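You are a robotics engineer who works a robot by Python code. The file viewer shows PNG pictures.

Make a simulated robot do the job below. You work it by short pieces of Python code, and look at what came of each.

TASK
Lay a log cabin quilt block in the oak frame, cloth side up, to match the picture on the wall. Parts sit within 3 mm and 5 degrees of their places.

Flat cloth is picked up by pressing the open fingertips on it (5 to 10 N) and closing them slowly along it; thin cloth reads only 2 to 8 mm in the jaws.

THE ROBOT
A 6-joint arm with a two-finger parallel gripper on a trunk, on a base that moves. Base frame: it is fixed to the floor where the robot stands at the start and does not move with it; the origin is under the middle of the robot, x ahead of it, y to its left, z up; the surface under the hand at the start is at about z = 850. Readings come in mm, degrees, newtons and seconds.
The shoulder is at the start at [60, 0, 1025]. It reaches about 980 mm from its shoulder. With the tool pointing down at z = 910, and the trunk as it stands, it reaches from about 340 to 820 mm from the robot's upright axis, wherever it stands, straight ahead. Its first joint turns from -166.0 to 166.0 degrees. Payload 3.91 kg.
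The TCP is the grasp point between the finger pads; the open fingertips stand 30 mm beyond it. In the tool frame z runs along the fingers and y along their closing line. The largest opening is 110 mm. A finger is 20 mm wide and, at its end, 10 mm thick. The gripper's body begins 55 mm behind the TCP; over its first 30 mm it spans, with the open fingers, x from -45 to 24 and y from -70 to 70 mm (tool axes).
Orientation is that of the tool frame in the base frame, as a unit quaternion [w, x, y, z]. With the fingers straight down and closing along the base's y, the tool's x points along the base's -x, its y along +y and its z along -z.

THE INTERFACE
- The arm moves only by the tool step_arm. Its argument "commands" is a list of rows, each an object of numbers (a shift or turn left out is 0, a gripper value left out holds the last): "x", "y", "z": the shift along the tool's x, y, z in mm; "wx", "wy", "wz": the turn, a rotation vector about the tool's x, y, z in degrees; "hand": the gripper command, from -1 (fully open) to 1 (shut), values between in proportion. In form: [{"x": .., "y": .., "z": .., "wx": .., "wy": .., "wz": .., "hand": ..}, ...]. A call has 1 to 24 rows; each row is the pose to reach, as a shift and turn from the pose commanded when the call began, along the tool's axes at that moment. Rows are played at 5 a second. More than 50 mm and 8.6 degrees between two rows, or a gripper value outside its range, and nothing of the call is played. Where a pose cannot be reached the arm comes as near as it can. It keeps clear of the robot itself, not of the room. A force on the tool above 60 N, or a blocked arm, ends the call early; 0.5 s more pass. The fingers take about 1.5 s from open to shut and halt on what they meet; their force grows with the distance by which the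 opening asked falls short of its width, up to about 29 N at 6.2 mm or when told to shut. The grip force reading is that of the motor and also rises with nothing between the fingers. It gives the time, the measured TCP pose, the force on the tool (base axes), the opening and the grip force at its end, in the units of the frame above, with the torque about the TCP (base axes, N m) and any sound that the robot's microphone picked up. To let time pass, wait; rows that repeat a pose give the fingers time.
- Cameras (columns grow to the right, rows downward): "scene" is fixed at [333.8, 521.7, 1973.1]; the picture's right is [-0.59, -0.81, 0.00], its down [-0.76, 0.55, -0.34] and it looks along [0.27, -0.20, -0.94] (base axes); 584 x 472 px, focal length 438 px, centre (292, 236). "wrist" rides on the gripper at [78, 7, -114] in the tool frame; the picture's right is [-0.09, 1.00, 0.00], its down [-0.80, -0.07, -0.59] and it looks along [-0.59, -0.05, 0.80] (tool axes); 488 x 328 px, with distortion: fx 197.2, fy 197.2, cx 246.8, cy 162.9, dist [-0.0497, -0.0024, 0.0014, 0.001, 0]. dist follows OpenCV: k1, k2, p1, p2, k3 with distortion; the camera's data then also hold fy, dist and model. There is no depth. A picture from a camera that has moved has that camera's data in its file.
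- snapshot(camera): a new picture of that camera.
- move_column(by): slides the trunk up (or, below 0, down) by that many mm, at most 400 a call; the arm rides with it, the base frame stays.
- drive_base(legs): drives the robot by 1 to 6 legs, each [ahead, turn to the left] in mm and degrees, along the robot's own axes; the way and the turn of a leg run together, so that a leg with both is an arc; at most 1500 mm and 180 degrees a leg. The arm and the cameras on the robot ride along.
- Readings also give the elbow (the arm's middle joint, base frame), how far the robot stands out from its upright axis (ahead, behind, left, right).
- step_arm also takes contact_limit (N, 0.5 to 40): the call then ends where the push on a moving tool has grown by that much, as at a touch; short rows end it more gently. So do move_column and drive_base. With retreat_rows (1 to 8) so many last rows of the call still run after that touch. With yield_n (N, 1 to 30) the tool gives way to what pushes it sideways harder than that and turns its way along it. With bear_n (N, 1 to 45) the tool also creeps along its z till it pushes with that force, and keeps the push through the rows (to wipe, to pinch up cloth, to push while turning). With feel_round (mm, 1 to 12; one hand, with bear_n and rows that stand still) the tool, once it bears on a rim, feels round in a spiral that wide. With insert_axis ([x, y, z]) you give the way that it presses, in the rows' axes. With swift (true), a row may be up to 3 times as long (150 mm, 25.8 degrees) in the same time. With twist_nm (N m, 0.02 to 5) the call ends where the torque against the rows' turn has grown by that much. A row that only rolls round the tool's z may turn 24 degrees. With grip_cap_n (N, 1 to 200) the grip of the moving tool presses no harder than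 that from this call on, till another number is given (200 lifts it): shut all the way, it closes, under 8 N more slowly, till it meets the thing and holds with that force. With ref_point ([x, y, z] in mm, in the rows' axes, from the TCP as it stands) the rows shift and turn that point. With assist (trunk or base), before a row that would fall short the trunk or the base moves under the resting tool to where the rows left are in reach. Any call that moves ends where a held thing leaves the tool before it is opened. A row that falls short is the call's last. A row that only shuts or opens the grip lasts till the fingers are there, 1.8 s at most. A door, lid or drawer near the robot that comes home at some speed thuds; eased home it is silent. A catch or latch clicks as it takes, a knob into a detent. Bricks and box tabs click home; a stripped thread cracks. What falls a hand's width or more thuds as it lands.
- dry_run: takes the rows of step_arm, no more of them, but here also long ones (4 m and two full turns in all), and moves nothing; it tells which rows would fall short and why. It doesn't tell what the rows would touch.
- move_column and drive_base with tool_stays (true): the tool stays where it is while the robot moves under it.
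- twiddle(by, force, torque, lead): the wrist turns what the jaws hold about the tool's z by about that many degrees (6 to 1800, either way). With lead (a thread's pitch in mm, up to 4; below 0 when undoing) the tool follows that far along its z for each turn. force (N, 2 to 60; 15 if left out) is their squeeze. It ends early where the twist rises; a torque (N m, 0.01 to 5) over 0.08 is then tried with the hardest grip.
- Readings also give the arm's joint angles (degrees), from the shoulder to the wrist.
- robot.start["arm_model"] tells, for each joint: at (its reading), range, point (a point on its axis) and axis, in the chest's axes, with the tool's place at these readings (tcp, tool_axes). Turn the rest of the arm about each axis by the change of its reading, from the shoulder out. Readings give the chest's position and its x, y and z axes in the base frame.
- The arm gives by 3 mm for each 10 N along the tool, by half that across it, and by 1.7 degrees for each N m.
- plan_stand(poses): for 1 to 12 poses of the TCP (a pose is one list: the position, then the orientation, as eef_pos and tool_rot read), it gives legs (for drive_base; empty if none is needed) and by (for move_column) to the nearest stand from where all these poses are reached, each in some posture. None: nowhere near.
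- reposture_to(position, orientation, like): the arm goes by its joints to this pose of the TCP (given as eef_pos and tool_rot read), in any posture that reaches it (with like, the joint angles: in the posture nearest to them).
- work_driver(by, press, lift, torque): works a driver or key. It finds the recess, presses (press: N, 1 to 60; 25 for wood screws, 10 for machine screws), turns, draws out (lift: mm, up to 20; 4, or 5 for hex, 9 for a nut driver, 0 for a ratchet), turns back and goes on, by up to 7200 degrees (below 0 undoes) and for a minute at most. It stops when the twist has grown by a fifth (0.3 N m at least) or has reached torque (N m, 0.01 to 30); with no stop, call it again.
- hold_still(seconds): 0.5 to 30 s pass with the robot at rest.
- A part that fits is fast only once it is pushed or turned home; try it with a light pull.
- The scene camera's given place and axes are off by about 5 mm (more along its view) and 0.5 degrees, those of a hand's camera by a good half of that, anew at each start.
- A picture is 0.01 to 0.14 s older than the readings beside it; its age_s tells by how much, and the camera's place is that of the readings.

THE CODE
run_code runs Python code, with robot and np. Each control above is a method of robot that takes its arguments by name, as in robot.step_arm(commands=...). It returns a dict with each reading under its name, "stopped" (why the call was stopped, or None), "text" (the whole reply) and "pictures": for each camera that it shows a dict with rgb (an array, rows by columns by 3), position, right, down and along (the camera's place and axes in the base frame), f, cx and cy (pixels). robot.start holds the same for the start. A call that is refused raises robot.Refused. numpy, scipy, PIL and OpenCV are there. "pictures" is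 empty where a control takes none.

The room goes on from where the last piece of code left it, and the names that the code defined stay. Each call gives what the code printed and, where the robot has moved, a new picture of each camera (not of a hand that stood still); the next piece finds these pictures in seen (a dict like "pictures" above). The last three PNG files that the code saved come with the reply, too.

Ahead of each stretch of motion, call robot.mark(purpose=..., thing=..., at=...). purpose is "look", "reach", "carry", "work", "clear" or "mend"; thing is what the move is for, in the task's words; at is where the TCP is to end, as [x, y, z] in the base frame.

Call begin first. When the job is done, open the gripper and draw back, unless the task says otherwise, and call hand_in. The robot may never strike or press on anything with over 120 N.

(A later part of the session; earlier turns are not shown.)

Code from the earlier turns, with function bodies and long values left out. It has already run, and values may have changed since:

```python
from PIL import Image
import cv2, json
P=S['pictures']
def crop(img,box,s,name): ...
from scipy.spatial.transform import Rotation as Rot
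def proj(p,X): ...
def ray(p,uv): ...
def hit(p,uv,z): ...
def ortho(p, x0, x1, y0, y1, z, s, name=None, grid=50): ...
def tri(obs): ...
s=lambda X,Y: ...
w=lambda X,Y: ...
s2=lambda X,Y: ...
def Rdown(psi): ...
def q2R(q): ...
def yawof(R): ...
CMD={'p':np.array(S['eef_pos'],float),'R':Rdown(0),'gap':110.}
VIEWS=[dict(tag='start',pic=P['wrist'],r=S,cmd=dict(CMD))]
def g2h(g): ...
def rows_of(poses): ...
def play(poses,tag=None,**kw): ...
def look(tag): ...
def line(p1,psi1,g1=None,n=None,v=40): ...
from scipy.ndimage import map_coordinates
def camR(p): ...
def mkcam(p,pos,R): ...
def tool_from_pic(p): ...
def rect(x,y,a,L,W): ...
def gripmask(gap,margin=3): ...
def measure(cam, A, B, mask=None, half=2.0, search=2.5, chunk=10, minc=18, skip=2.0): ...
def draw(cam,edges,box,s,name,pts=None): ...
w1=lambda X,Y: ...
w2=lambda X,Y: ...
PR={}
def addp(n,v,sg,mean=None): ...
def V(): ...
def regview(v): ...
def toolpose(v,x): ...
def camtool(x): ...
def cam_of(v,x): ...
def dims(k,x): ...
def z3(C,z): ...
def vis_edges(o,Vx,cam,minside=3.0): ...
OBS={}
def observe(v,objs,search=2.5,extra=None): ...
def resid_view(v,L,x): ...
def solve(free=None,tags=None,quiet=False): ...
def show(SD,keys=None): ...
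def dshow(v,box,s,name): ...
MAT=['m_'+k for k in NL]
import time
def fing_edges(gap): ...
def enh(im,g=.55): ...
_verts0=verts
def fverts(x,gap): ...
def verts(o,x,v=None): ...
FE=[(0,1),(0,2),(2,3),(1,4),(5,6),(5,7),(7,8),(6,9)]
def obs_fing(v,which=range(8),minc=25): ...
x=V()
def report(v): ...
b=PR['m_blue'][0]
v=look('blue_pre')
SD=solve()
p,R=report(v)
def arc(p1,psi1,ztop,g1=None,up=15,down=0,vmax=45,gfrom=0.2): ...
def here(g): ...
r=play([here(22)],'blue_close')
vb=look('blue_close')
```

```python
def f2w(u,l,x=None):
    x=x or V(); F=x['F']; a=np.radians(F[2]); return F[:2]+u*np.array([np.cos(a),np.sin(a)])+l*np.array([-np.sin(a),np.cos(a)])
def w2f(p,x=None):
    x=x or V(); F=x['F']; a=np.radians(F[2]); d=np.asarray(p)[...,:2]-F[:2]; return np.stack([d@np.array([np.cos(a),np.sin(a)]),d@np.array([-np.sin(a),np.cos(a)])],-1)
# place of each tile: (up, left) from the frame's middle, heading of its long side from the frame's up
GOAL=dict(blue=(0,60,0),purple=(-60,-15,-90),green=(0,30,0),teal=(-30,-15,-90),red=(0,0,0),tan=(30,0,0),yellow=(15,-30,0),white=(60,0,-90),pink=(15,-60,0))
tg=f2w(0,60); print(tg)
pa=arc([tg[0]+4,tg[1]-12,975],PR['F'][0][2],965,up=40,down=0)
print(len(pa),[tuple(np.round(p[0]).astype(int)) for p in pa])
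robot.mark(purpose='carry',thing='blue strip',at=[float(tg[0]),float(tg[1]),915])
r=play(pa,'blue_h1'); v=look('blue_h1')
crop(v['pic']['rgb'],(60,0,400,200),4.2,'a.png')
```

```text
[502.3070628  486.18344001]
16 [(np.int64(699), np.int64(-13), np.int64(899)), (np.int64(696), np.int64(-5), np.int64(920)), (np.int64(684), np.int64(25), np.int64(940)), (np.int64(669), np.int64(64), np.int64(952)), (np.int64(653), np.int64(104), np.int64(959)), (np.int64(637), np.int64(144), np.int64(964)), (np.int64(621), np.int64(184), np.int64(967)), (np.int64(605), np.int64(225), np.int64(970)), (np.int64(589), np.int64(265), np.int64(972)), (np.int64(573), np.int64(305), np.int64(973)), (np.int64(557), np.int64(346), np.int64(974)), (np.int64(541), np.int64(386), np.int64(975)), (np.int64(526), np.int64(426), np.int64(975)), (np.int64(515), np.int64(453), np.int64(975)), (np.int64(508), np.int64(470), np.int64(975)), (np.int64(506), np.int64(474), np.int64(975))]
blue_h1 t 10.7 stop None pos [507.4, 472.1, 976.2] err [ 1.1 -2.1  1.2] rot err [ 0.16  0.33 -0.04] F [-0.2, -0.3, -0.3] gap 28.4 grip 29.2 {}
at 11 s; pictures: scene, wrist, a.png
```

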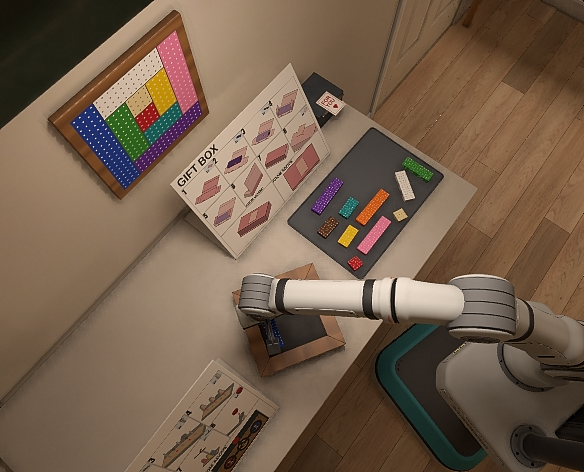

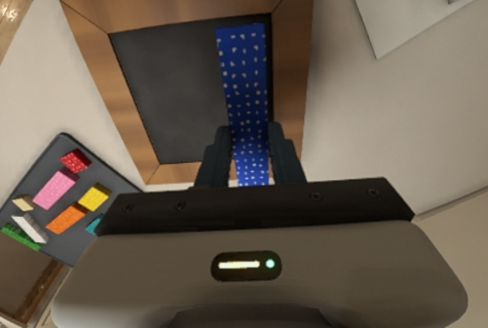

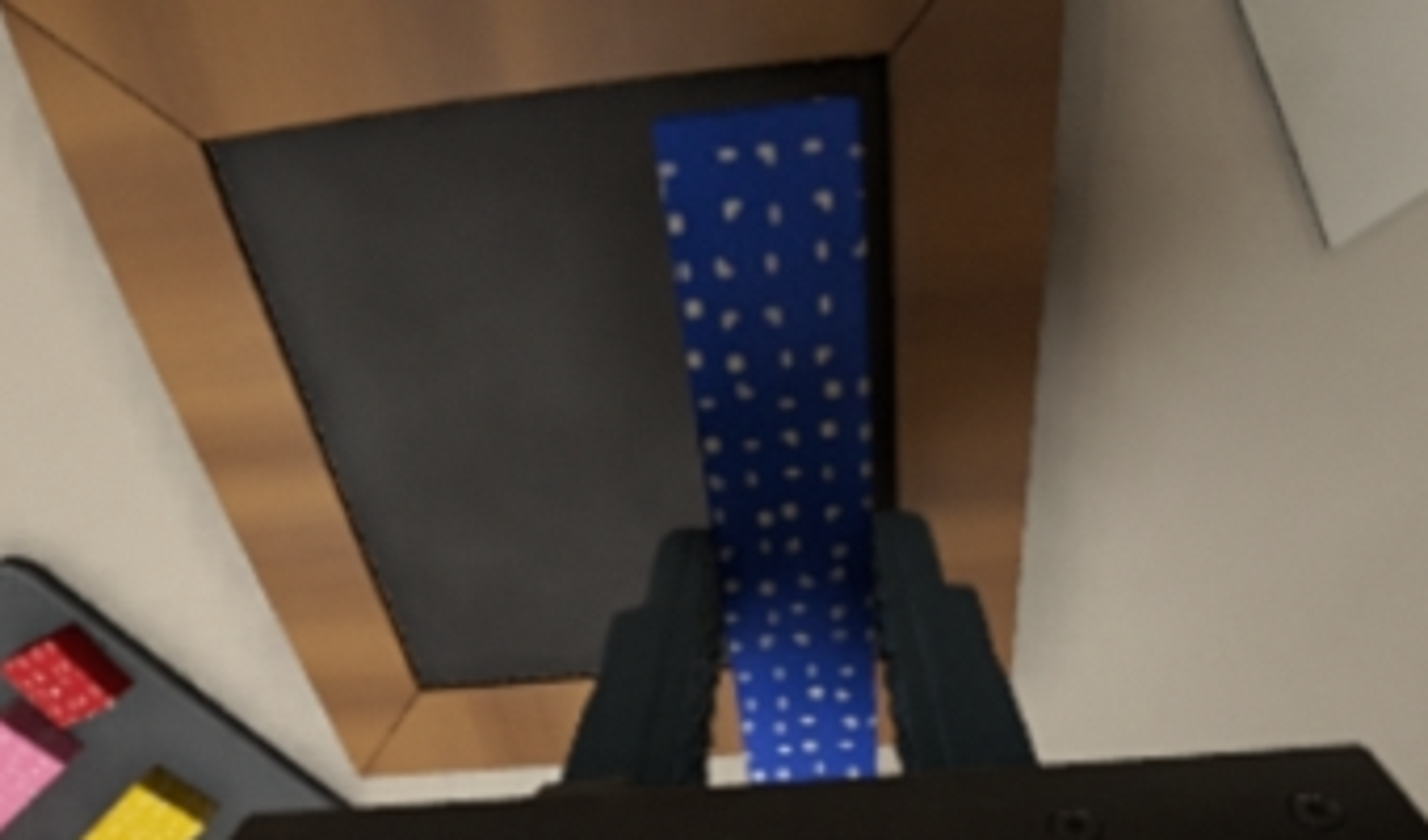

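```python
_measure0=measure
def measure(cam,A,B,mask=None,**kw):
    ts=np.linspace(0,1,301); X=A+(B-A)*ts[:,None]; d=X-cam['position']; z=d@cam['along']
    ok=(z>20)&(np.hypot(d@cam['right'],d@cam['down'])<1.7*z)
    U=proj(cam,X); H,W=cam['rgb'].shape[:2]; ok&=(U[:,0]>2)&(U[:,0]<W-2)&(U[:,1]>2)&(U[:,1]<H-2)
    if mask is not None: ok[ok]&=mask[np.int32(U[ok,1]),np.int32(U[ok,0])]==0
    e=np.flatnonzero(np.diff(np.r_[0,ok,0])); out=[]
    for a,b in zip(e[::2],e[1::2]-1):
        if b-a<2: continue
        out+=[(ts[a]+(ts[b]-ts[a])*m[0],)+m[1:] for m in _measure0(cam,X[a],X[b],None,**kw)]
    return out
def held_local(k,x):
    q=x['h_'+k]; C=rect(0,0,0,*dims(k,x)); B=np.r_[z3(C,0),z3(C,x['h'][0])]
    return B@Rot.from_euler('zyx',q[3:6],degrees=True).as_matrix().T+q[:3]
def verts(o,x,v=None):
    if o=='fing':
        p,R=toolpose(v,x); return p+fverts(x,v['r']['finger_gap'])@R.T
    if o.startswith('h_'):
        p,R=toolpose(v,x); return p+held_local(o[2:],x)@R.T
    if o.startswith('p_'):
        zf=x['Fz'][0]-x['Fd'][0]; q=x[o]; C=f2w_many(rect(*q,*dims(o[2:].rstrip('0123456789'),x)),x); return np.r_[z3(C,zf+x['h'][0]),z3(C,zf)]
    return _verts0(o,x,v)
def f2w_many(C,x):
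    F=x['F']; a=np.radians(F[2]); return F[:2]+C@np.array([[np.cos(a),np.sin(a)],[-np.sin(a),np.cos(a)]])
def hullmask(cam,Vx,margin):
    H,W=cam['rgb'].shape[:2]; m=np.zeros((H,W),np.uint8)
    pr=[(i,(i+1)%4) for i in range(4)]; X=np.vstack([Vx[i+o]+(Vx[j+o]-Vx[i+o])*np.linspace(0,1,30)[:,None] for i,j in pr for o in(0,4)])
    d=X-cam['position']; z=d@cam['along']; X=X[(z>20)&(np.hypot(d@cam['right'],d@cam['down'])<1.9*z)]
    if len(X)<3: return m
    cv2.fillConvexPoly(m,cv2.convexHull(np.int32(np.round(proj(cam,X)-.5))),1)
    return cv2.dilate(m,cv2.getStructuringElement(cv2.MORPH_ELLIPSE,(2*margin+1,2*margin+1))) if margin else m
def gripmask2(gap,margin=3):
    m=np.zeros((328,488),np.uint8)
    cv2.fillPoly(m,[np.int32([[108,193],[385,177],[398,178],[420,215],[475,300],[475,328],[48,328],[48,295],[88,230]])],1)
    c=mkcam(P['wrist'],*camtool(V()))
    for sg in(-1,1):
        for (z0,z1,t,wd) in((30,0,10.2,10),(5,-55,17.5,10.5)):
            B=np.array([[x,sg*(gap/2+y),z] for x in(-wd,wd) for y in(1,t) for z in(z0,z1)])
            cv2.fillConvexPoly(m,cv2.convexHull(np.int32(np.round(proj(c,B)-.5))),1)
    return cv2.dilate(m,np.ones((2*margin+1,2*margin+1),np.uint8))
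def observe(v,objs,search=2.5):
    x=V(); cam=cam_of(v,x); L=[]; sc_=v['tag'].startswith('scene')
    base=v.get('smask',np.zeros(cam['rgb'].shape[:2],np.uint8)) if sc_ else gripmask2(v['r']['finger_gap'],3)
    HM={o:hullmask(cam,verts(o,x,v),2 if sc_ else 3) for o in objs if o[:2] in('h_','p_')}
    for o in objs:
        Vx=verts(o,x,v); m=base.copy()
        for o2,mm in HM.items():
            if o2!=o and (o2.startswith('h_') or o.startswith('F')): m|=mm
        for i,j,hf in vis_edges(o,Vx,cam):
            mm=m
            if o.startswith('p_'):
                mm=m.copy()
                for o2 in HM:
                    if o2!=o and o2.startswith('p_'): mm|=HM[o2]
            if o=='Fi' and i>=4: continue
            if o[:2]=='p_' and i>=4 and np.abs(w2f((Vx[i]+Vx[j])/2,x)).max()>70: continue
            wgt=.4 if (hf<0 and o!='Fi') else 1
            for t,u,n,C,sg in measure(cam,Vx[i],Vx[j],mm,half=abs(hf),search=min(search,max(1.2,abs(hf)*1.3)) if search<=2.5 else search):
                L.append((o,i,j,t,u,n,wgt*min(1,C/60),sg))
    OBS[v['tag']]=(v,L); v['objs']=objs
def draw(cam,edges,box,s,name,pts=None,gam=1):
    im=np.array(Image.fromarray(enh(cam['rgb'],gam)).crop(box).resize((int((box[2]-box[0])*s),int((box[3]-box[1])*s)),Image.BICUBIC))
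    for A,B in edges:
        X=A+(B-A)*np.linspace(0,1,40)[:,None]; d=X-cam['position']; z=d@cam['along']; X=X[(z>20)&(np.hypot(d@cam['right'],d@cam['down'])<1.9*z)]
        if len(X)>1: cv2.polylines(im,[np.int32((proj(cam,X)-box[:2])*s*16)],False,(0,255,255),1,cv2.LINE_AA,4)
    if pts is not None:
        for u in pts: cv2.circle(im,tuple(np.int32((u-box[:2])*s)),2,(255,0,0),-1)
    Image.fromarray(im).save(name)
addp('h_blue',[0.7,0,24.8,0,0,0],[2,.15,1.0,.3,1,.5])
regview(vb); regview(v)
MAT2=[m for m in MAT if m!='m_blue']
for se in(4,2.5):
    observe(vb,MAT2+['h_blue'],se); observe(v,MAT2+['h_blue','Fi','Fo'],se); solve(['v_blue_close','v_blue_h1','h_blue','F','Fz'],['blue_close','blue_h1','start','scene0'])
observe(vb,MAT2+['h_blue']); observe(v,MAT2+['h_blue','Fi','Fo']); obs_fing(v,[0,3,4,7])
t0=time.time(); SD=solve(); print(time.time()-t0)
show(SD,['wt','wr','zt','h','c','g','bw','h_blue','F','Fz','Fi','Fo']); report(vb); report(v)
dshow(v,(60,0,400,200),4.2,'a.png')
```

```text
{'blue_close': (126, 0.16), 'blue_h1': (168, 0.25), 'start': (116, 0.11), 'scene0': (126, 0.11)}
{'blue_close': (126, 0.14), 'blue_h1': (168, 0.24), 'start': (116, 0.12), 'scene0': (126, 0.12)}
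{'scene0': (126, 0.12), 'start': (116, 0.11), 'in1': (119, 0.08), 'in2': (114, 0.12), 'blue_pre': (103, 0.16), 'blue_close': (127, 0.13), 'blue_h1': (172, 0.22)}
6.509756088256836
wt [-0.39 -2.11 -0.07] +- [0.36 0.19 0.66]
wr [ 0.11  0.2  -0.05] +- [0.05 0.07 0.06]
zt [866.69] +- [0.76]
h [12.05] +- [0.08]
c [29.98] +- [0.06]
g [0.7] +- [0.08]
bw [0.01] +- [0.02]
h_blue [ 1.350e+00  4.000e-02  2.489e+01  2.000e-02 -2.200e-01 -1.000e-02] +- [0.35 0.09 0.72 0.1  0.58 0.5 ]
F [486.3  427.13 -15.32] +- [0.54 0.48 0.08]
Fz [883.32] +- [0.79]
Fi [150.88] +- [0.3]
Fo [219.55] +- [0.4]
blue_close fit [699.84 -13.26 891.26] -53.97 fit-cmd [0.58 0.67 0.76] rot [-0.    0.24 -0.02] | pic-fit [-0.5  0.4  0.3] eef-fit [ 0.5  0.4 -0.4]
blue_h1 fit [507.03 472.1  976.31] -15.26 fit-cmd [ 0.72 -2.08  1.31] rot [ 0.03  0.35 -0.01] | pic-fit [ 0.3 -0.6  0.2] eef-fit [ 0.4 -0.  -0.1]
at 11 s; pictures: a.png
```

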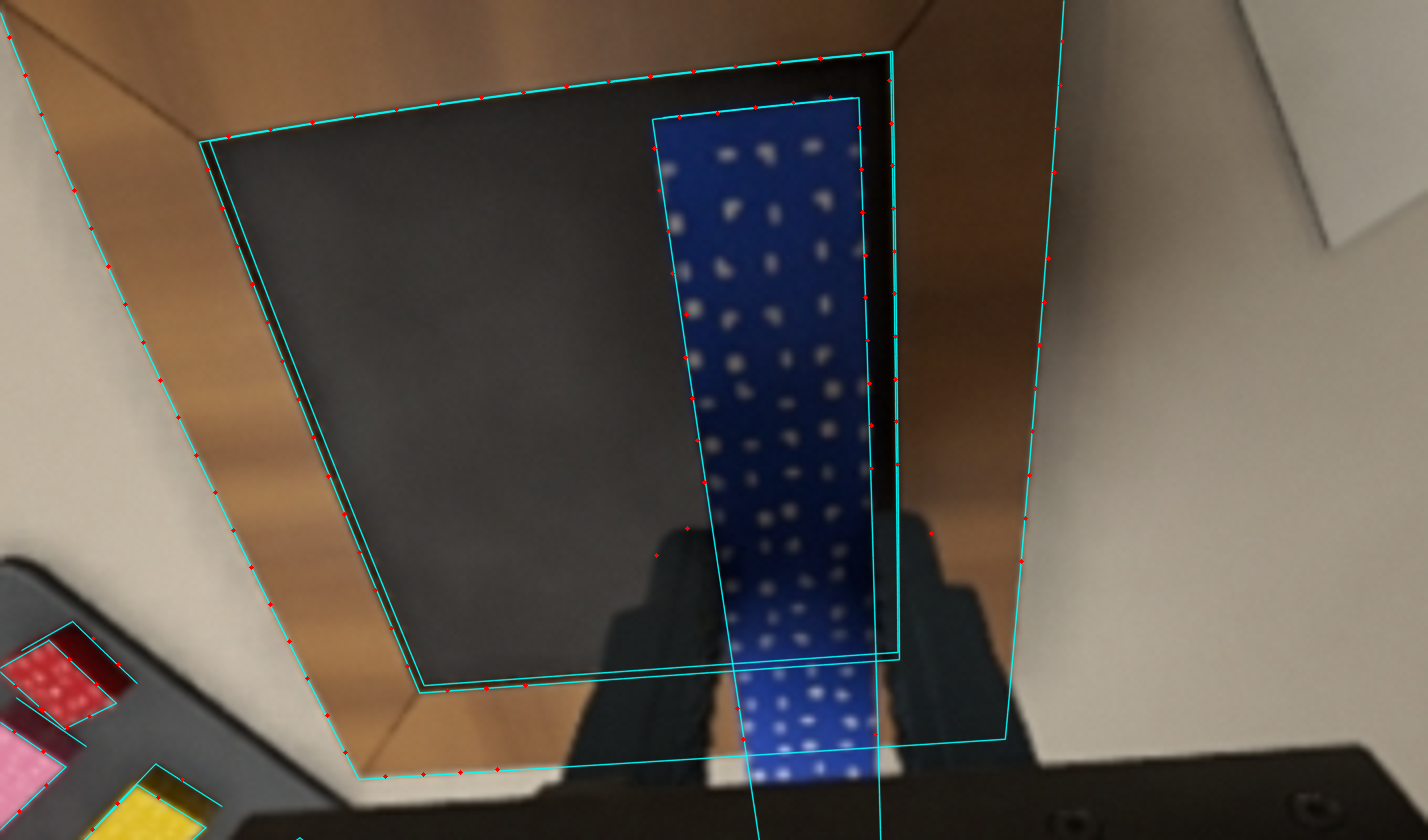

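```python
def held_in_frame(k,v):
    x=V(); Vx=verts('h_'+k,x,v); c=w2f(Vx[4:].mean(0),x); d=w2f(Vx[4]+Vx[7],x)-w2f(Vx[5]+Vx[6],x); a=np.degrees(np.arctan2(d[1],d[0]))
    return c,a,Vx[4:,2]
def tcp_for(k,u,l,psi):
    x=V(); hb=held_local(k,x)[4:].mean(0); return f2w(u,l)-(Rdown(psi)@hb)[:2],hb[2]
psi=PR['F'][0][2]; xy,hb=tcp_for('blue',0,60.3,psi); print(xy,hb)
r=play(line([xy[0],xy[1],PR['Fz'][0][0]+hb+3],psi,None,n=6),'blue_h2'); v=look('blue_h2'); regview(v)
for se in(4,2.5): observe(v,['h_blue','Fi','Fo'],se); solve(['v_blue_h2'],['blue_h2'])
SD=solve(); show(SD,['wt','wr','h_blue','F','Fz','Fi','Fo']); report(v); print(held_in_frame('blue',v))
dshow(v,(60,0,400,200),4.2,'a.png')
```

```text
[503.47425627 484.90418427] 36.93845882899035
blue_h2 t 12.4 stop None pos [505.1, 482.9, 923.1] err [ 1.6 -2.  -0.2] rot err [0.16 0.33 0.03] F [0.9, 0.0, -1.5] gap 28.4 grip 28.3 {}
{'blue_h2': (94, 0.13)}
{'blue_h2': (89, 0.13)}
{'scene0': (126, 0.12), 'start': (116, 0.11), 'in1': (119, 0.08), 'in2': (114, 0.13), 'blue_pre': (103, 0.17), 'blue_close': (127, 0.13), 'blue_h1': (172, 0.21), 'blue_h2': (89, 0.11)}
wt [-0.41 -2.03  0.09] +- [0.35 0.18 0.65]
wr [ 0.13  0.18 -0.04] +- [0.05 0.06 0.06]
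h_blue [ 1.330e+00  2.000e-02  2.475e+01  1.000e-02 -2.800e-01 -0.000e+00] +- [0.35 0.08 0.7  0.09 0.5  0.5 ]
F [486.54 427.   -15.35] +- [0.46 0.37 0.06]
Fz [883.06] +- [0.75]
Fi [150.93] +- [0.27]
Fo [219.46] +- [0.35]
blue_h2 fit [504.75 483.16 922.92] -15.26 fit-cmd [ 1.28 -1.74 -0.34] rot [0.06 0.31 0.06] | pic-fit [ 0.  -0.1 -0.9] eef-fit [ 0.3 -0.3  0.2]
(array([ 1.21906249, 58.98561432]), np.float64(-179.91892963545467), array([886.16047953, 886.06442512, 886.07599972, 886.17205413]))
at 12 s; pictures: scene, wrist, a.png
```

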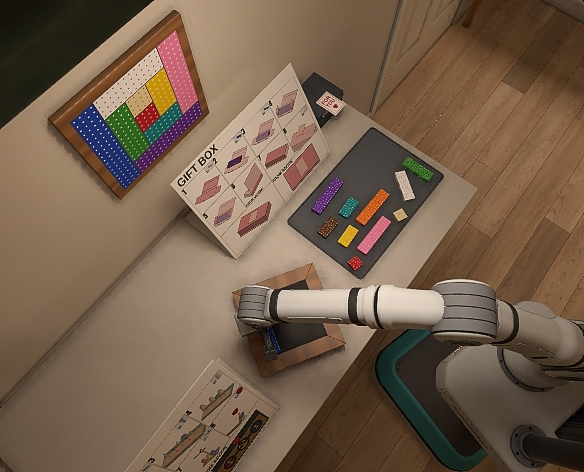

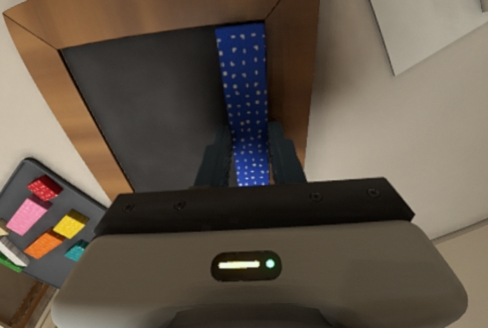

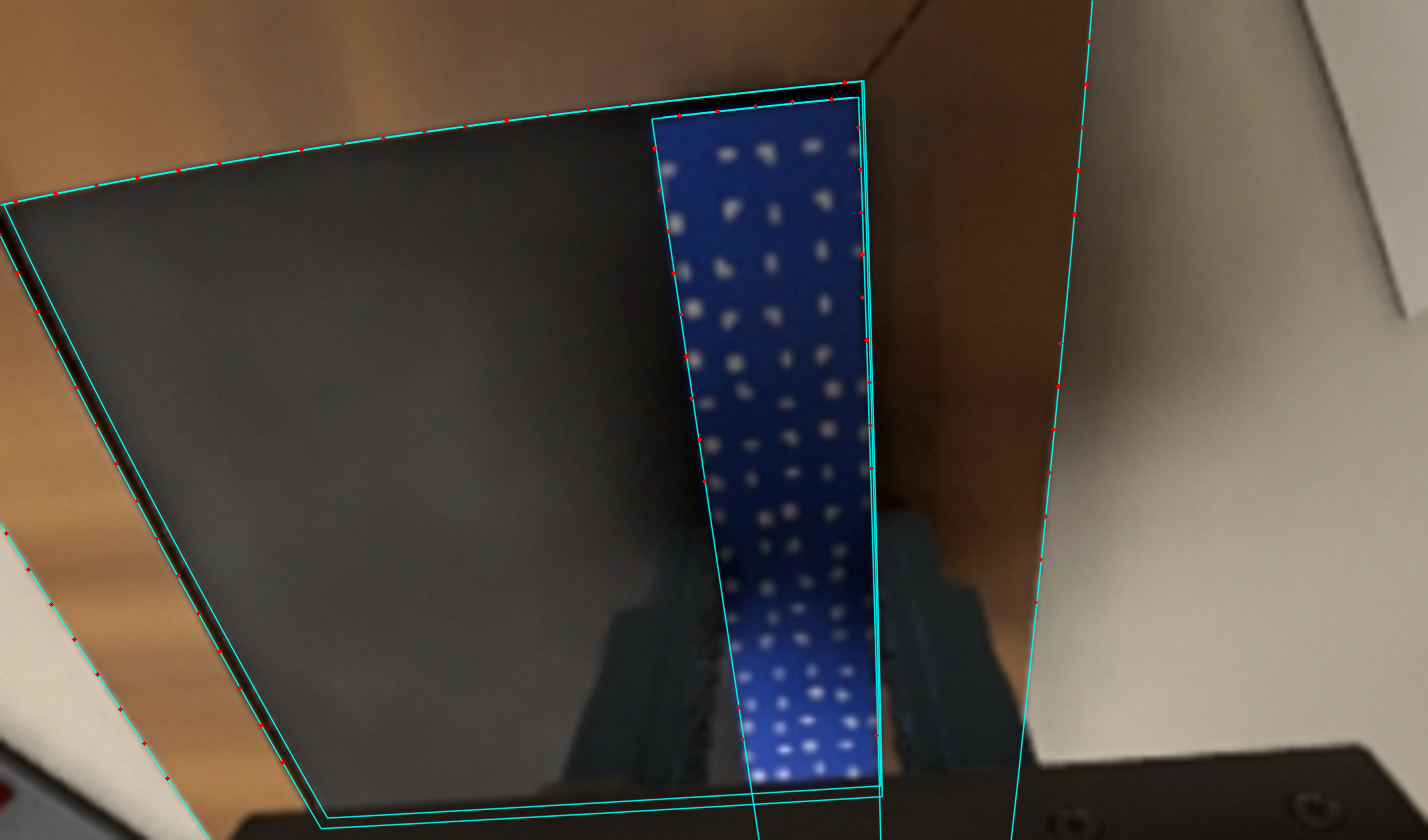

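```python
x=V(); cam=cam_of(v,x); Vx=verts('Fi',x,v)
for i in range(4): print(i,w2f(Vx[i]),w2f(Vx[(i+1)%4]))
A,B=Vx[2],Vx[3]
for d in np.arange(-2,8.1,.5):
    X=A+(B-A)*np.linspace(.1,.6,60)[:,None]-[0,0,d]; U=proj(cam,X)-.5
    print(d,[round(float(map_coordinates(cam['rgb'][...,c].astype(float),[U[:,1],U[:,0]],order=1).mean()),1) for c in range(3)])
```

```text
0 [75.46748668 75.46748668] [-75.46748668  75.46748668]
1 [-75.46748668  75.46748668] [-75.46748668 -75.46748668]
2 [-75.46748668 -75.46748668] [ 75.46748668 -75.46748668]
3 [ 75.46748668 -75.46748668] [75.46748668 75.46748668]
-2.0 [156.1, 116.7, 80.9]
-1.5 [150.8, 113.8, 80.3]
-1.0 [139.3, 105.4, 74.9]
-0.5 [120.7, 90.4, 63.3]
0.0 [96.5, 69.9, 46.6]
0.5 [71.2, 48.3, 28.7]
1.0 [49.8, 30.4, 14.2]
1.5 [37.0, 20.4, 7.2]
2.0 [34.6, 20.3, 9.1]
2.5 [40.4, 27.9, 18.2]
3.0 [49.4, 38.5, 30.0]
3.5 [56.8, 47.3, 40.0]
4.0 [60.4, 52.2, 46.0]
4.5 [60.7, 54.0, 48.7]
5.0 [59.8, 54.4, 49.9]
5.5 [58.9, 54.5, 50.7]
6.0 [58.7, 55.0, 51.7]
6.5 [59.0, 55.9, 52.9]
7.0 [59.7, 57.0, 54.1]
7.5 [60.6, 58.1, 55.2]
8.0 [61.4, 59.0, 56.1]
at 12 s; pictures: none, as the robot has not moved
```

```python
PR['Fd'][0][0]=2.8; PR['Fd'][1][0]=2.8; PR['Fd'][2][0]=.4
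def fdir(du,dl): return np.r_[f2w(du,dl)-f2w(0,0),0]
c,a,zb=held_in_frame('blue',v)
d=fdir(0-c[0],60.3-c[1]); p0=CMD['p'].copy(); psi=yawof(CMD['R'])-0.08
robot.mark(purpose='carry',thing='blue strip',at=[float(p0[0]+d[0]),float(p0[1]+d[1]),917])
dz=[-.6,-1.5,-2.6,-3.7,-4.8,-5.6,-6.2,-6.5,-6.5]
r=play([(p0+d+[0,0,z],psi,None) for z in dz],'blue_dn',contact_limit=4); print(r['text']); v=look('blue_dn'); regview(v)
for se in(4,2.5): observe(v,['h_blue','Fi','Fo'],se); solve(['v_blue_dn'],['blue_dn'])
report(v); print(held_in_frame('blue',v))
dshow(v,(60,0,400,200),4.2,'a.png')
```

```text
blue_dn t 14.3 stop None pos [504.4, 485.6, 919.0] err [ 1.8 -0.9  2.2] rot err [0.03 0.23 0.11] F [-0.4, -1.2, 0.1] gap 28.4 grip 28.7 {}
time_s: 14.3
eef_pos: [504.4, 485.6, 919.0]
tool_rot: [-0.002, 0.133, 0.991, 0.0]
contact_force: [-0.4, -1.2, 0.1]
torque: [-0.05, 0.04, 0.03]
finger_gap: 28.4
grip_force: 28.7
joint angles: [-47.5, 46.8, 0.0, 72.5, 0.2, 60.9, 62.7]
elbow: [275.4, 236.2, 1272.1]
joints allow a turn about the tool's z of: [110.0, -230.0]
trunk travel left (down, up): [-450.0, 160.0]
robot x, y, heading: [0.5, -0.9, -0.1]
stands out: [562.0, 260.0, 546.0, 263.0]
chest position: [0.8, -0.2, 1024.8]
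chest axes: [[1.0, 0.0, -0.0001], [0.0, 1.0, 0.0], [0.0001, 0.0, 1.0]]
{'blue_dn': (86, 0.12)}
{'blue_dn': (88, 0.11)}
blue_dn fit [503.79 484.99 917.49] -15.26 fit-cmd [ 1.14 -1.5   0.73] rot [-0.07  0.22  0.14] | pic-fit [ 1.1 -0.4 -1. ] eef-fit [0.6 0.6 1.5]
(array([-0.12015521, 60.43214907]), np.float64(-179.92492725880348), array([880.54621945, 880.7593805 , 880.8213683 , 880.60820726]))
at 14 s; pictures: scene, wrist, a.png
```

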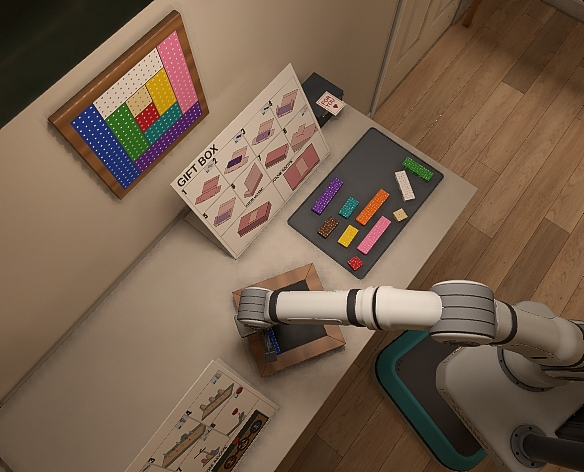

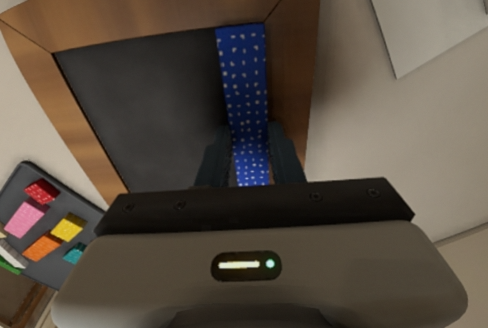

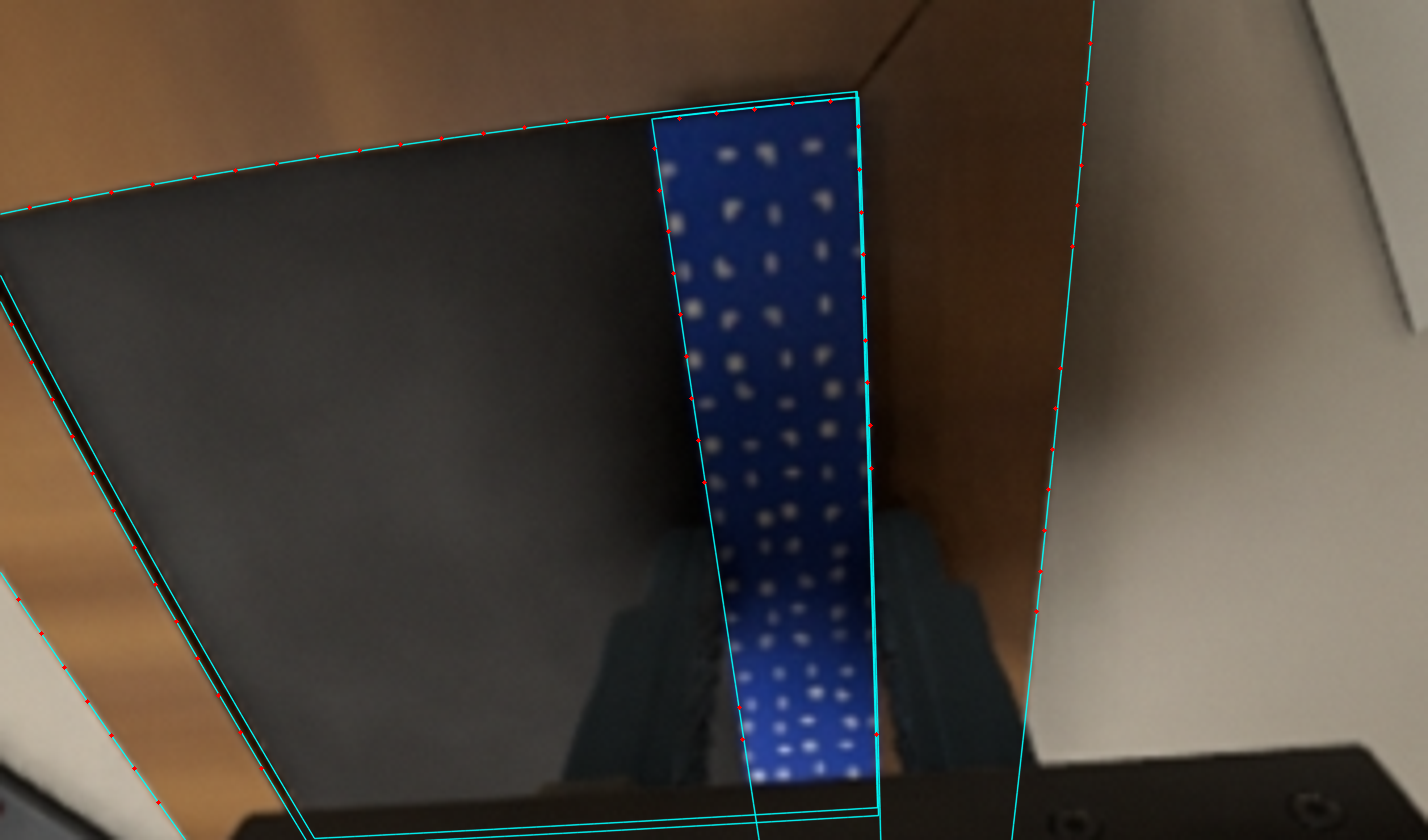

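```python
from scipy.special import comb
def arc(p1,psi1,ztop,g1=None,up=14,down=20,vmax=46,gz=18,slow=4.0):
    p0=CMD['p'].copy();psi0=yawof(CMD['R']);p1=np.array(p1,float); Z=np.array([0,0,1.])
    a0=p0+Z*up; a1=p1+Z*down; h0=max(ztop-a0[2],5); h1=max(ztop-a1[2],5); D=(p1-p0)*[1,1,0]
    C=np.array([a0,a0+Z*h0*.9,a0+Z*h0*1.15+D*.15,a1+Z*h1*1.15-D*.15,a1+Z*h1*.9,a1]); A=np.array([0,0,.12,.88,1,1])
    t=np.linspace(0,1,400)[:,None]; Bz=np.hstack([comb(5,k)*t**k*(1-t)**(5-k) for k in range(6)])
    X=np.vstack([p0,Bz@C,p1]); a=np.r_[psi0,psi0+(psi1-psi0)*(Bz@A),psi1]
    ds=np.maximum(np.linalg.norm(np.diff(X,axis=0),axis=1)/vmax,np.abs(np.diff(a))/7.9)+1e-9; sl=np.r_[0,np.cumsum(ds)]
    for n in range(4,25):
        k=np.arange(n); vv=np.minimum(1,np.minimum((k+.7)/3,(n-k-.6)/slow))
        if vv.sum()>=sl[-1]: break
    s=np.cumsum(vv)/vv.sum()*sl[-1]; out=[]; on=False
    for si in s:
        p=np.array([np.interp(si,sl,X[:,c]) for c in range(3)]); on=on or p[2]>p0[2]+gz
        out.append((p,float(np.interp(si,sl,a)),g1 if on else None))
    return out
PLACED=[]; ONMAT=list(MAT2)
def release(k,gap,v):
    c,a,zb=held_in_frame(k,v); a=GOAL[k][2]+((a-GOAL[k][2]+45)%90-45)
    robot.mark(purpose='clear',thing=k+' piece',at=[float(q) for q in CMD['p']])
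    r=play([here(gap)],k+'_open'); w=look(k+'_open'); regview(w)
    addp('p_'+k,[c[0],c[1],a],[.6,.6,.6]); PLACED.append('p_'+k)
    for se in(3,2.5): observe(w,PLACED+['Fi','Fo'],se); SD=solve(['v_'+w['tag'],'p_'+k],[w['tag']],quiet=se==3)
    print('held at',c.round(2),round(a,2)); show(SD,['p_'+k]); report(w); return w
GOAL=dict(blue=(0,60.4,0),purple=(-60.4,-15.0,-90),green=(0,30.5,0),teal=(-30.2,-14.9,-90),red=(0,0,0),tan=(30.2,0,0),yellow=(15.3,-30.5,0),white=(60.3,0,-90),pink=(15.1,-60.4,0))
w=release('blue',38,v)
dshow(w,(110,0,350,200),5,'a.png')
g=PR['m_green'][0]; print(g,PR['zt'][0])
pa=arc([g[0]-.6,g[1]-.5,890.5],g[2]-90,965,104); print(len(pa),[tuple(int(q) for q in np.round(p[0])) for p in pa])
```

```text
blue_open t 15.1 stop None pos [504.6, 485.7, 918.7] err [ 2.  -0.8  1.9] rot err [0.03 0.23 0.11] F [-0.3, 0.7, -0.4] gap 37.5 grip 0.1 {'mean force': [-0.32, -0.56, 0.08]}
{'blue_open': (96, 0.12)}
held at [-0.12 60.43] 0.08
p_blue [-1.05 60.39  0.12] +- [0.1  0.11 0.08]
blue_open fit [503.95 485.15 917.24] -15.25 fit-cmd [ 1.31 -1.34  0.48] rot [-0.06  0.21  0.15] | pic-fit [ 1.1 -0.5 -1.1] eef-fit [0.6 0.5 1.5]
[ 611.05184694 -119.72135531   15.636722  ] [866.54473219]
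19 [(503, 486, 927), (505, 473, 945), (512, 436, 954), (519, 394, 959), (527, 351, 962), (534, 308, 963), (542, 266, 965), (549, 223, 965), (557, 180, 965), (565, 137, 964), (572, 95, 963), (580, 52, 961), (587, 9, 958), (595, -33, 954), (602, -75, 946), (608, -109, 932), (610, -120, 910), (610, -120, 895), (610, -120, 890)]
at 15 s; pictures: scene, wrist, a.png
```

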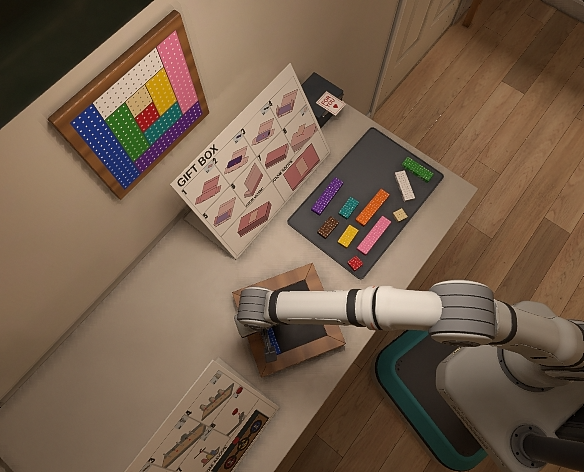

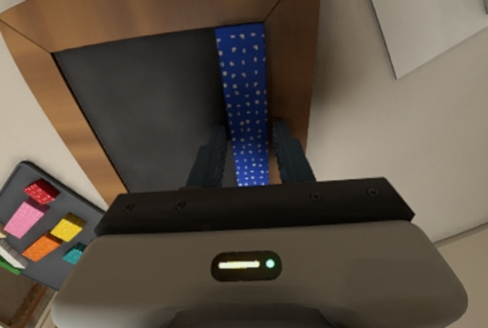

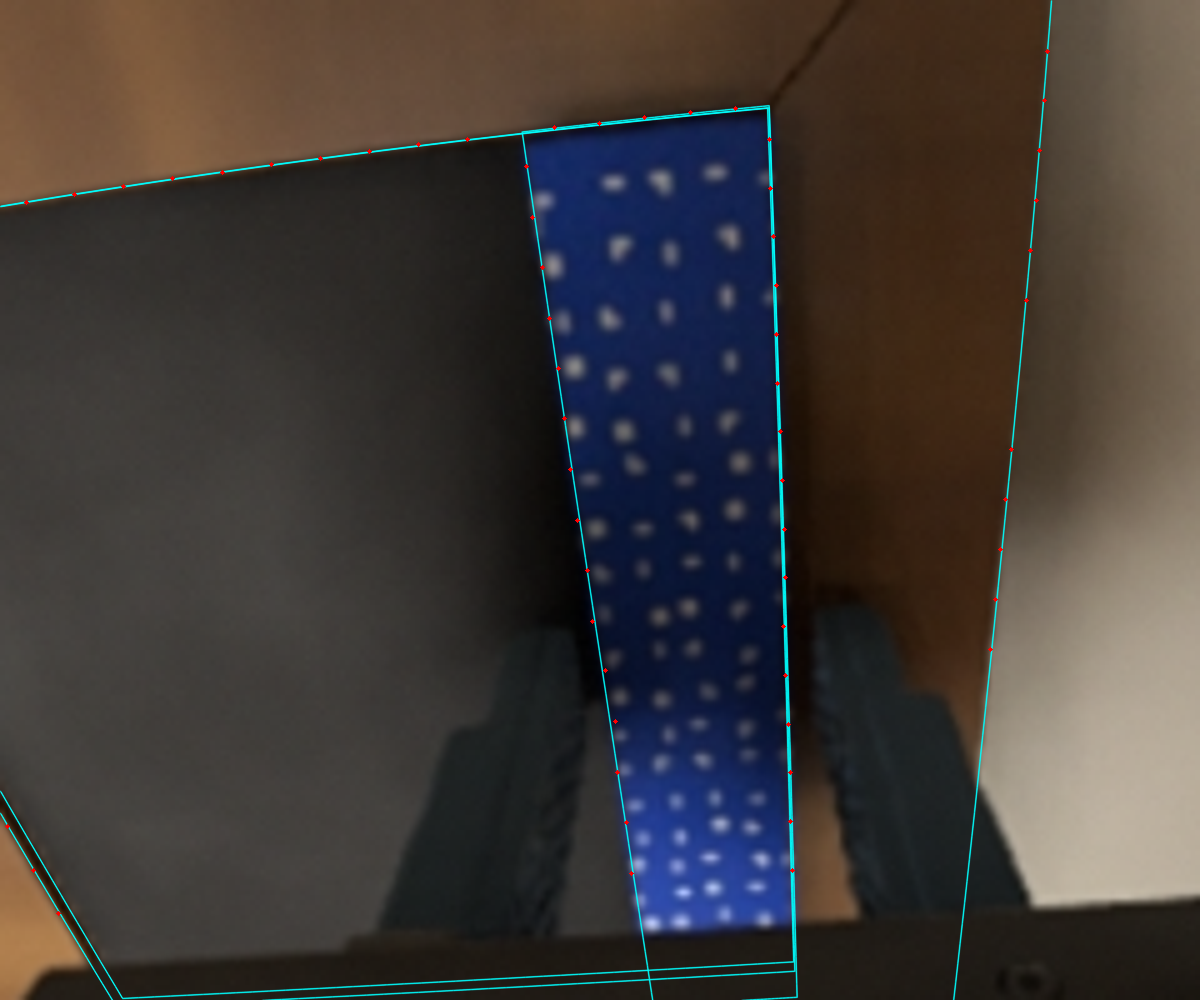

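```python
PR['p_blue'][0][0]=-.1; PR['p_blue'][1][:]=[-.1,60.4,.1]; PR['p_blue'][2][:]=[.2,.2,.15]
OBS['blue_open']=(w,[l for l in OBS['blue_open'][1] if not(l[0]=='p_blue' and l[1] in(1,5))])
def pick_reach(k,psi,gap,z=890.5,off=(.6,.5),ztop=972):
    g=PR['m_'+k][0]; tgt=[g[0]-off[0],g[1]-off[1],z]
    robot.mark(purpose='reach',thing=k+' piece',at=[float(q) for q in tgt])
    r=play(arc(tgt,psi,ztop,gap),k+'_pre'); v=look(k+'_pre'); regview(v)
    for se in(3.5,2.5): observe(v,ONMAT,se); solve(['v_'+v['tag'],'m_'+k],[t for t in OBS if 'm_'+k in OBS[t][0]['objs']],quiet=True)
    p,R=report(v); loc=R.T@(np.r_[PR['m_'+k][0][:2],PR['zt'][0]]-p); da=(PR['m_'+k][0][2]-yawof(R)+45)%90-45
    print(k,'in tool',loc.round(2),'turn',round(da,2),'n',len(OBS[v['tag']][1])); dshow(v,(110,0,400,200),4,'a.png')
    return v,loc,da
v,loc,da=pick_reach('green',PR['m_green'][0][2]-90,104)
```

```text
green_pre t 19.4 stop None pos [611.7, -120.2, 891.0] err [1.2 0.  0.5] rot err [0.   0.   0.05] F [0.2, -0.3, -0.2] gap 104.0 grip 0.1 {}
green_pre fit [ 611.96 -121.1   890.06] -74.29 fit-cmd [ 1.51 -0.87 -0.44] rot [0.1  0.05 0.08] | pic-fit [-0.4  0.5 -0.7] eef-fit [-0.3  0.9  0.9]
green in tool [ 1.33 -0.81 23.52] turn -0.45 n 67
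at 19 s; pictures: scene, wrist, a.png
```

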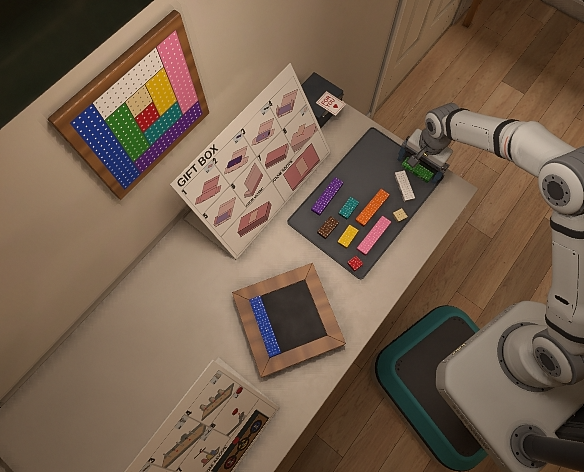

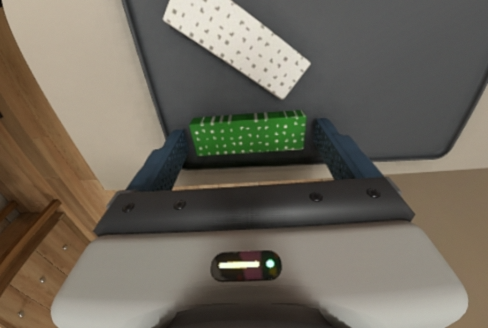

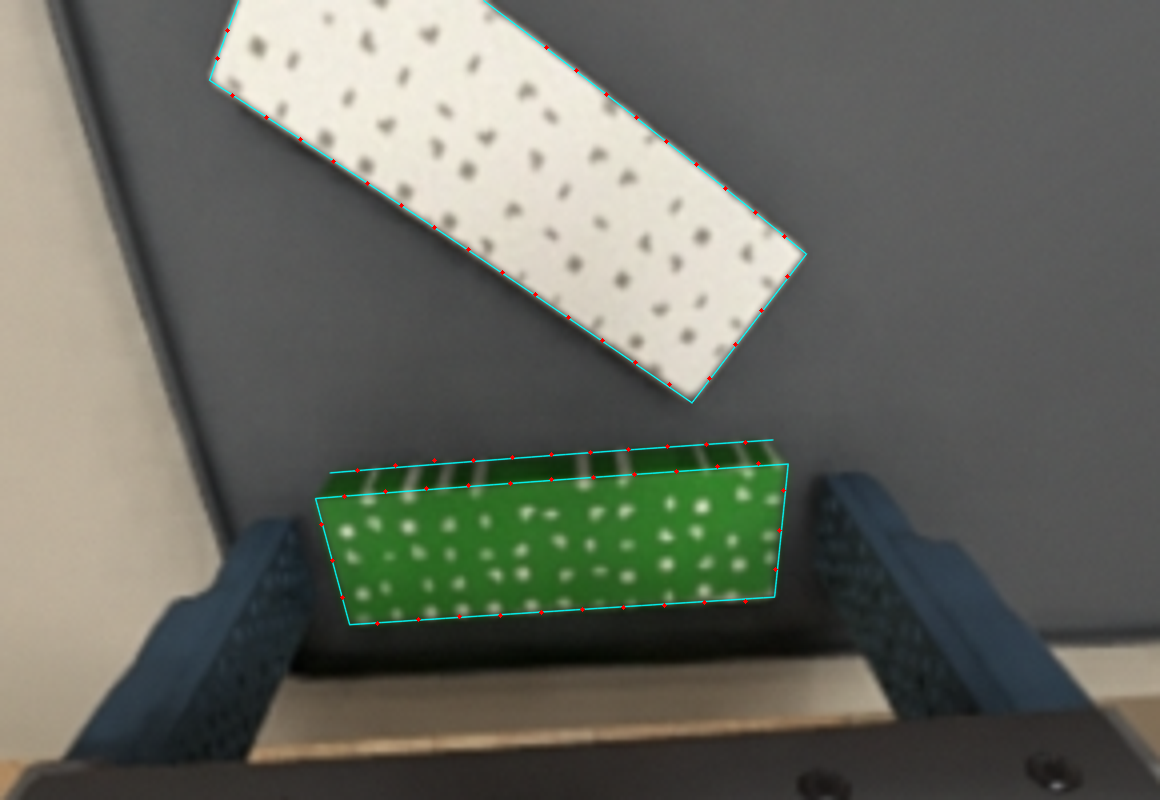

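```python
OFFF=np.array([1.2,-1.5,0.3])
def pick_close(k,gap,loc,hyaw):
    r=play([here(gap)],k+'_close'); v=look(k+'_close'); regview(v); ONMAT.remove('m_'+k)
    addp('h_'+k,[loc[0],0,loc[2],hyaw,0,0],[1.5,.2,.5,.5,1,.7])
    for se in(3,2.5): observe(v,ONMAT+['h_'+k],se); SD=solve(['v_'+v['tag'],'h_'+k],[v['tag']],quiet=se==3)
    show(SD,['h_'+k]); return r
_observe1=observe
def observe(v,objs,search=2.5):
    _observe1(v,objs,search); x=V(); cam=cam_of(v,x); L=[]
    Fv=verts('Fi',x,v); rim=np.vstack([proj(cam,Fv[i]+(Fv[(i+1)%4]-Fv[i])*np.linspace(0,1,500)[:,None]) for i in range(4)])
    for l in OBS[v['tag']][1]:
        if l[0][:2]=='p_':
            Vx=verts(l[0],x,v); u=proj(cam,Vx[l[1]]*(1-l[3])+Vx[l[2]]*l[3])
            if np.linalg.norm(rim-u,axis=1).min()<3: continue
        L.append(l)
    OBS[v['tag']]=(v,L)
def fitframe(k,tag):
    v=look(tag); regview(v); objs=PLACED+['h_'+k,'Fi','Fo']
    for se in(4,2.5): observe(v,objs,se); solve(['v_'+tag],[tag],quiet=True)
    observe(v,objs); tags=[t for t in OBS if 'h_'+k in OBS[t][0]['objs'] or any(o[:2]=='p_' for o in OBS[t][0]['objs'])]
    SD=solve(['v_'+tag,'h_'+k]+PLACED,tags,quiet=True); report(v); show(SD,['h_'+k]+PLACED)
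    c,a,zb=held_in_frame(k,v); da=(a-GOAL[k][2]+45)%90-45
    print(k,'at',c.round(2),'goal',GOAL[k],'turn off',round(da,2),'bottom z',zb.round(1),'res',round(float(1.48*np.median(np.abs(resid_view(*OBS[tag],V())))),2),len(OBS[tag][1]))
    return v,c,da,zb
def carry(k,rel,zb,ztop=975):
    psi=PR['F'][0][2]+rel; xy,hb=tcp_for(k,*GOAL[k][:2],psi); tgt=np.r_[xy,zb+hb]-OFFF
    robot.mark(purpose='carry',thing=k+' piece',at=[float(xy[0]),float(xy[1]),float(880.3+hb)])
    r=play(arc(tgt,psi-.1,ztop,None,up=18,down=8),k+'_h')
    return fitframe(k,k+'_h')
r=pick_close('green',81,loc,90)
assert 86<r['finger_gap']<90
v,c,da,zb=carry('green',-90,896)
dshow(v,(90,0,420,200),4.2,'a.png')
```

```text
green_close t 20.6 stop None pos [612.0, -120.3, 890.0] err [ 1.5 -0.1 -0.5] rot err [0.   0.   0.05] F [-0.4, 0.7, 1.0] gap 88.6 grip 28.0 {'mean force': [-0.02, -0.36, 0.16]}
{'green_close': (61, 0.11)}
h_green [ 1.47 -0.   22.95 90.2  -0.54 -0.38] +- [0.18 0.2  0.36 0.27 0.38 0.52]
green_h t 24.5 stop None pos [494.3, 455.7, 930.8] err [ 1.3 -0.9  0.1] rot err [ 0.07 -0.09 -0.08] F [-0.1, 0.6, 0.9] gap 88.6 grip 28.5 {}
green_h fit [494.17 455.54 930.09] -105.46 fit-cmd [ 1.19 -1.08 -0.61] rot [ 0.03 -0.12 -0.01] | pic-fit [0.8 1.6 0.6] eef-fit [0.1 0.2 0.7]
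h_green [ 1.56 -0.   22.77 90.16 -0.45 -0.62] +- [0.17 0.2  0.34 0.26 0.37 0.5 ]
p_blue [-0.07 60.47  0.16] +- [0.1  0.04 0.05]
green at [-0.   31.04] goal (0, 30.5, 0) turn off -0.27 bottom z [895.9 894.8 894.6 895.7] res 0.13 114
at 25 s; pictures: scene, wrist, a.png
```

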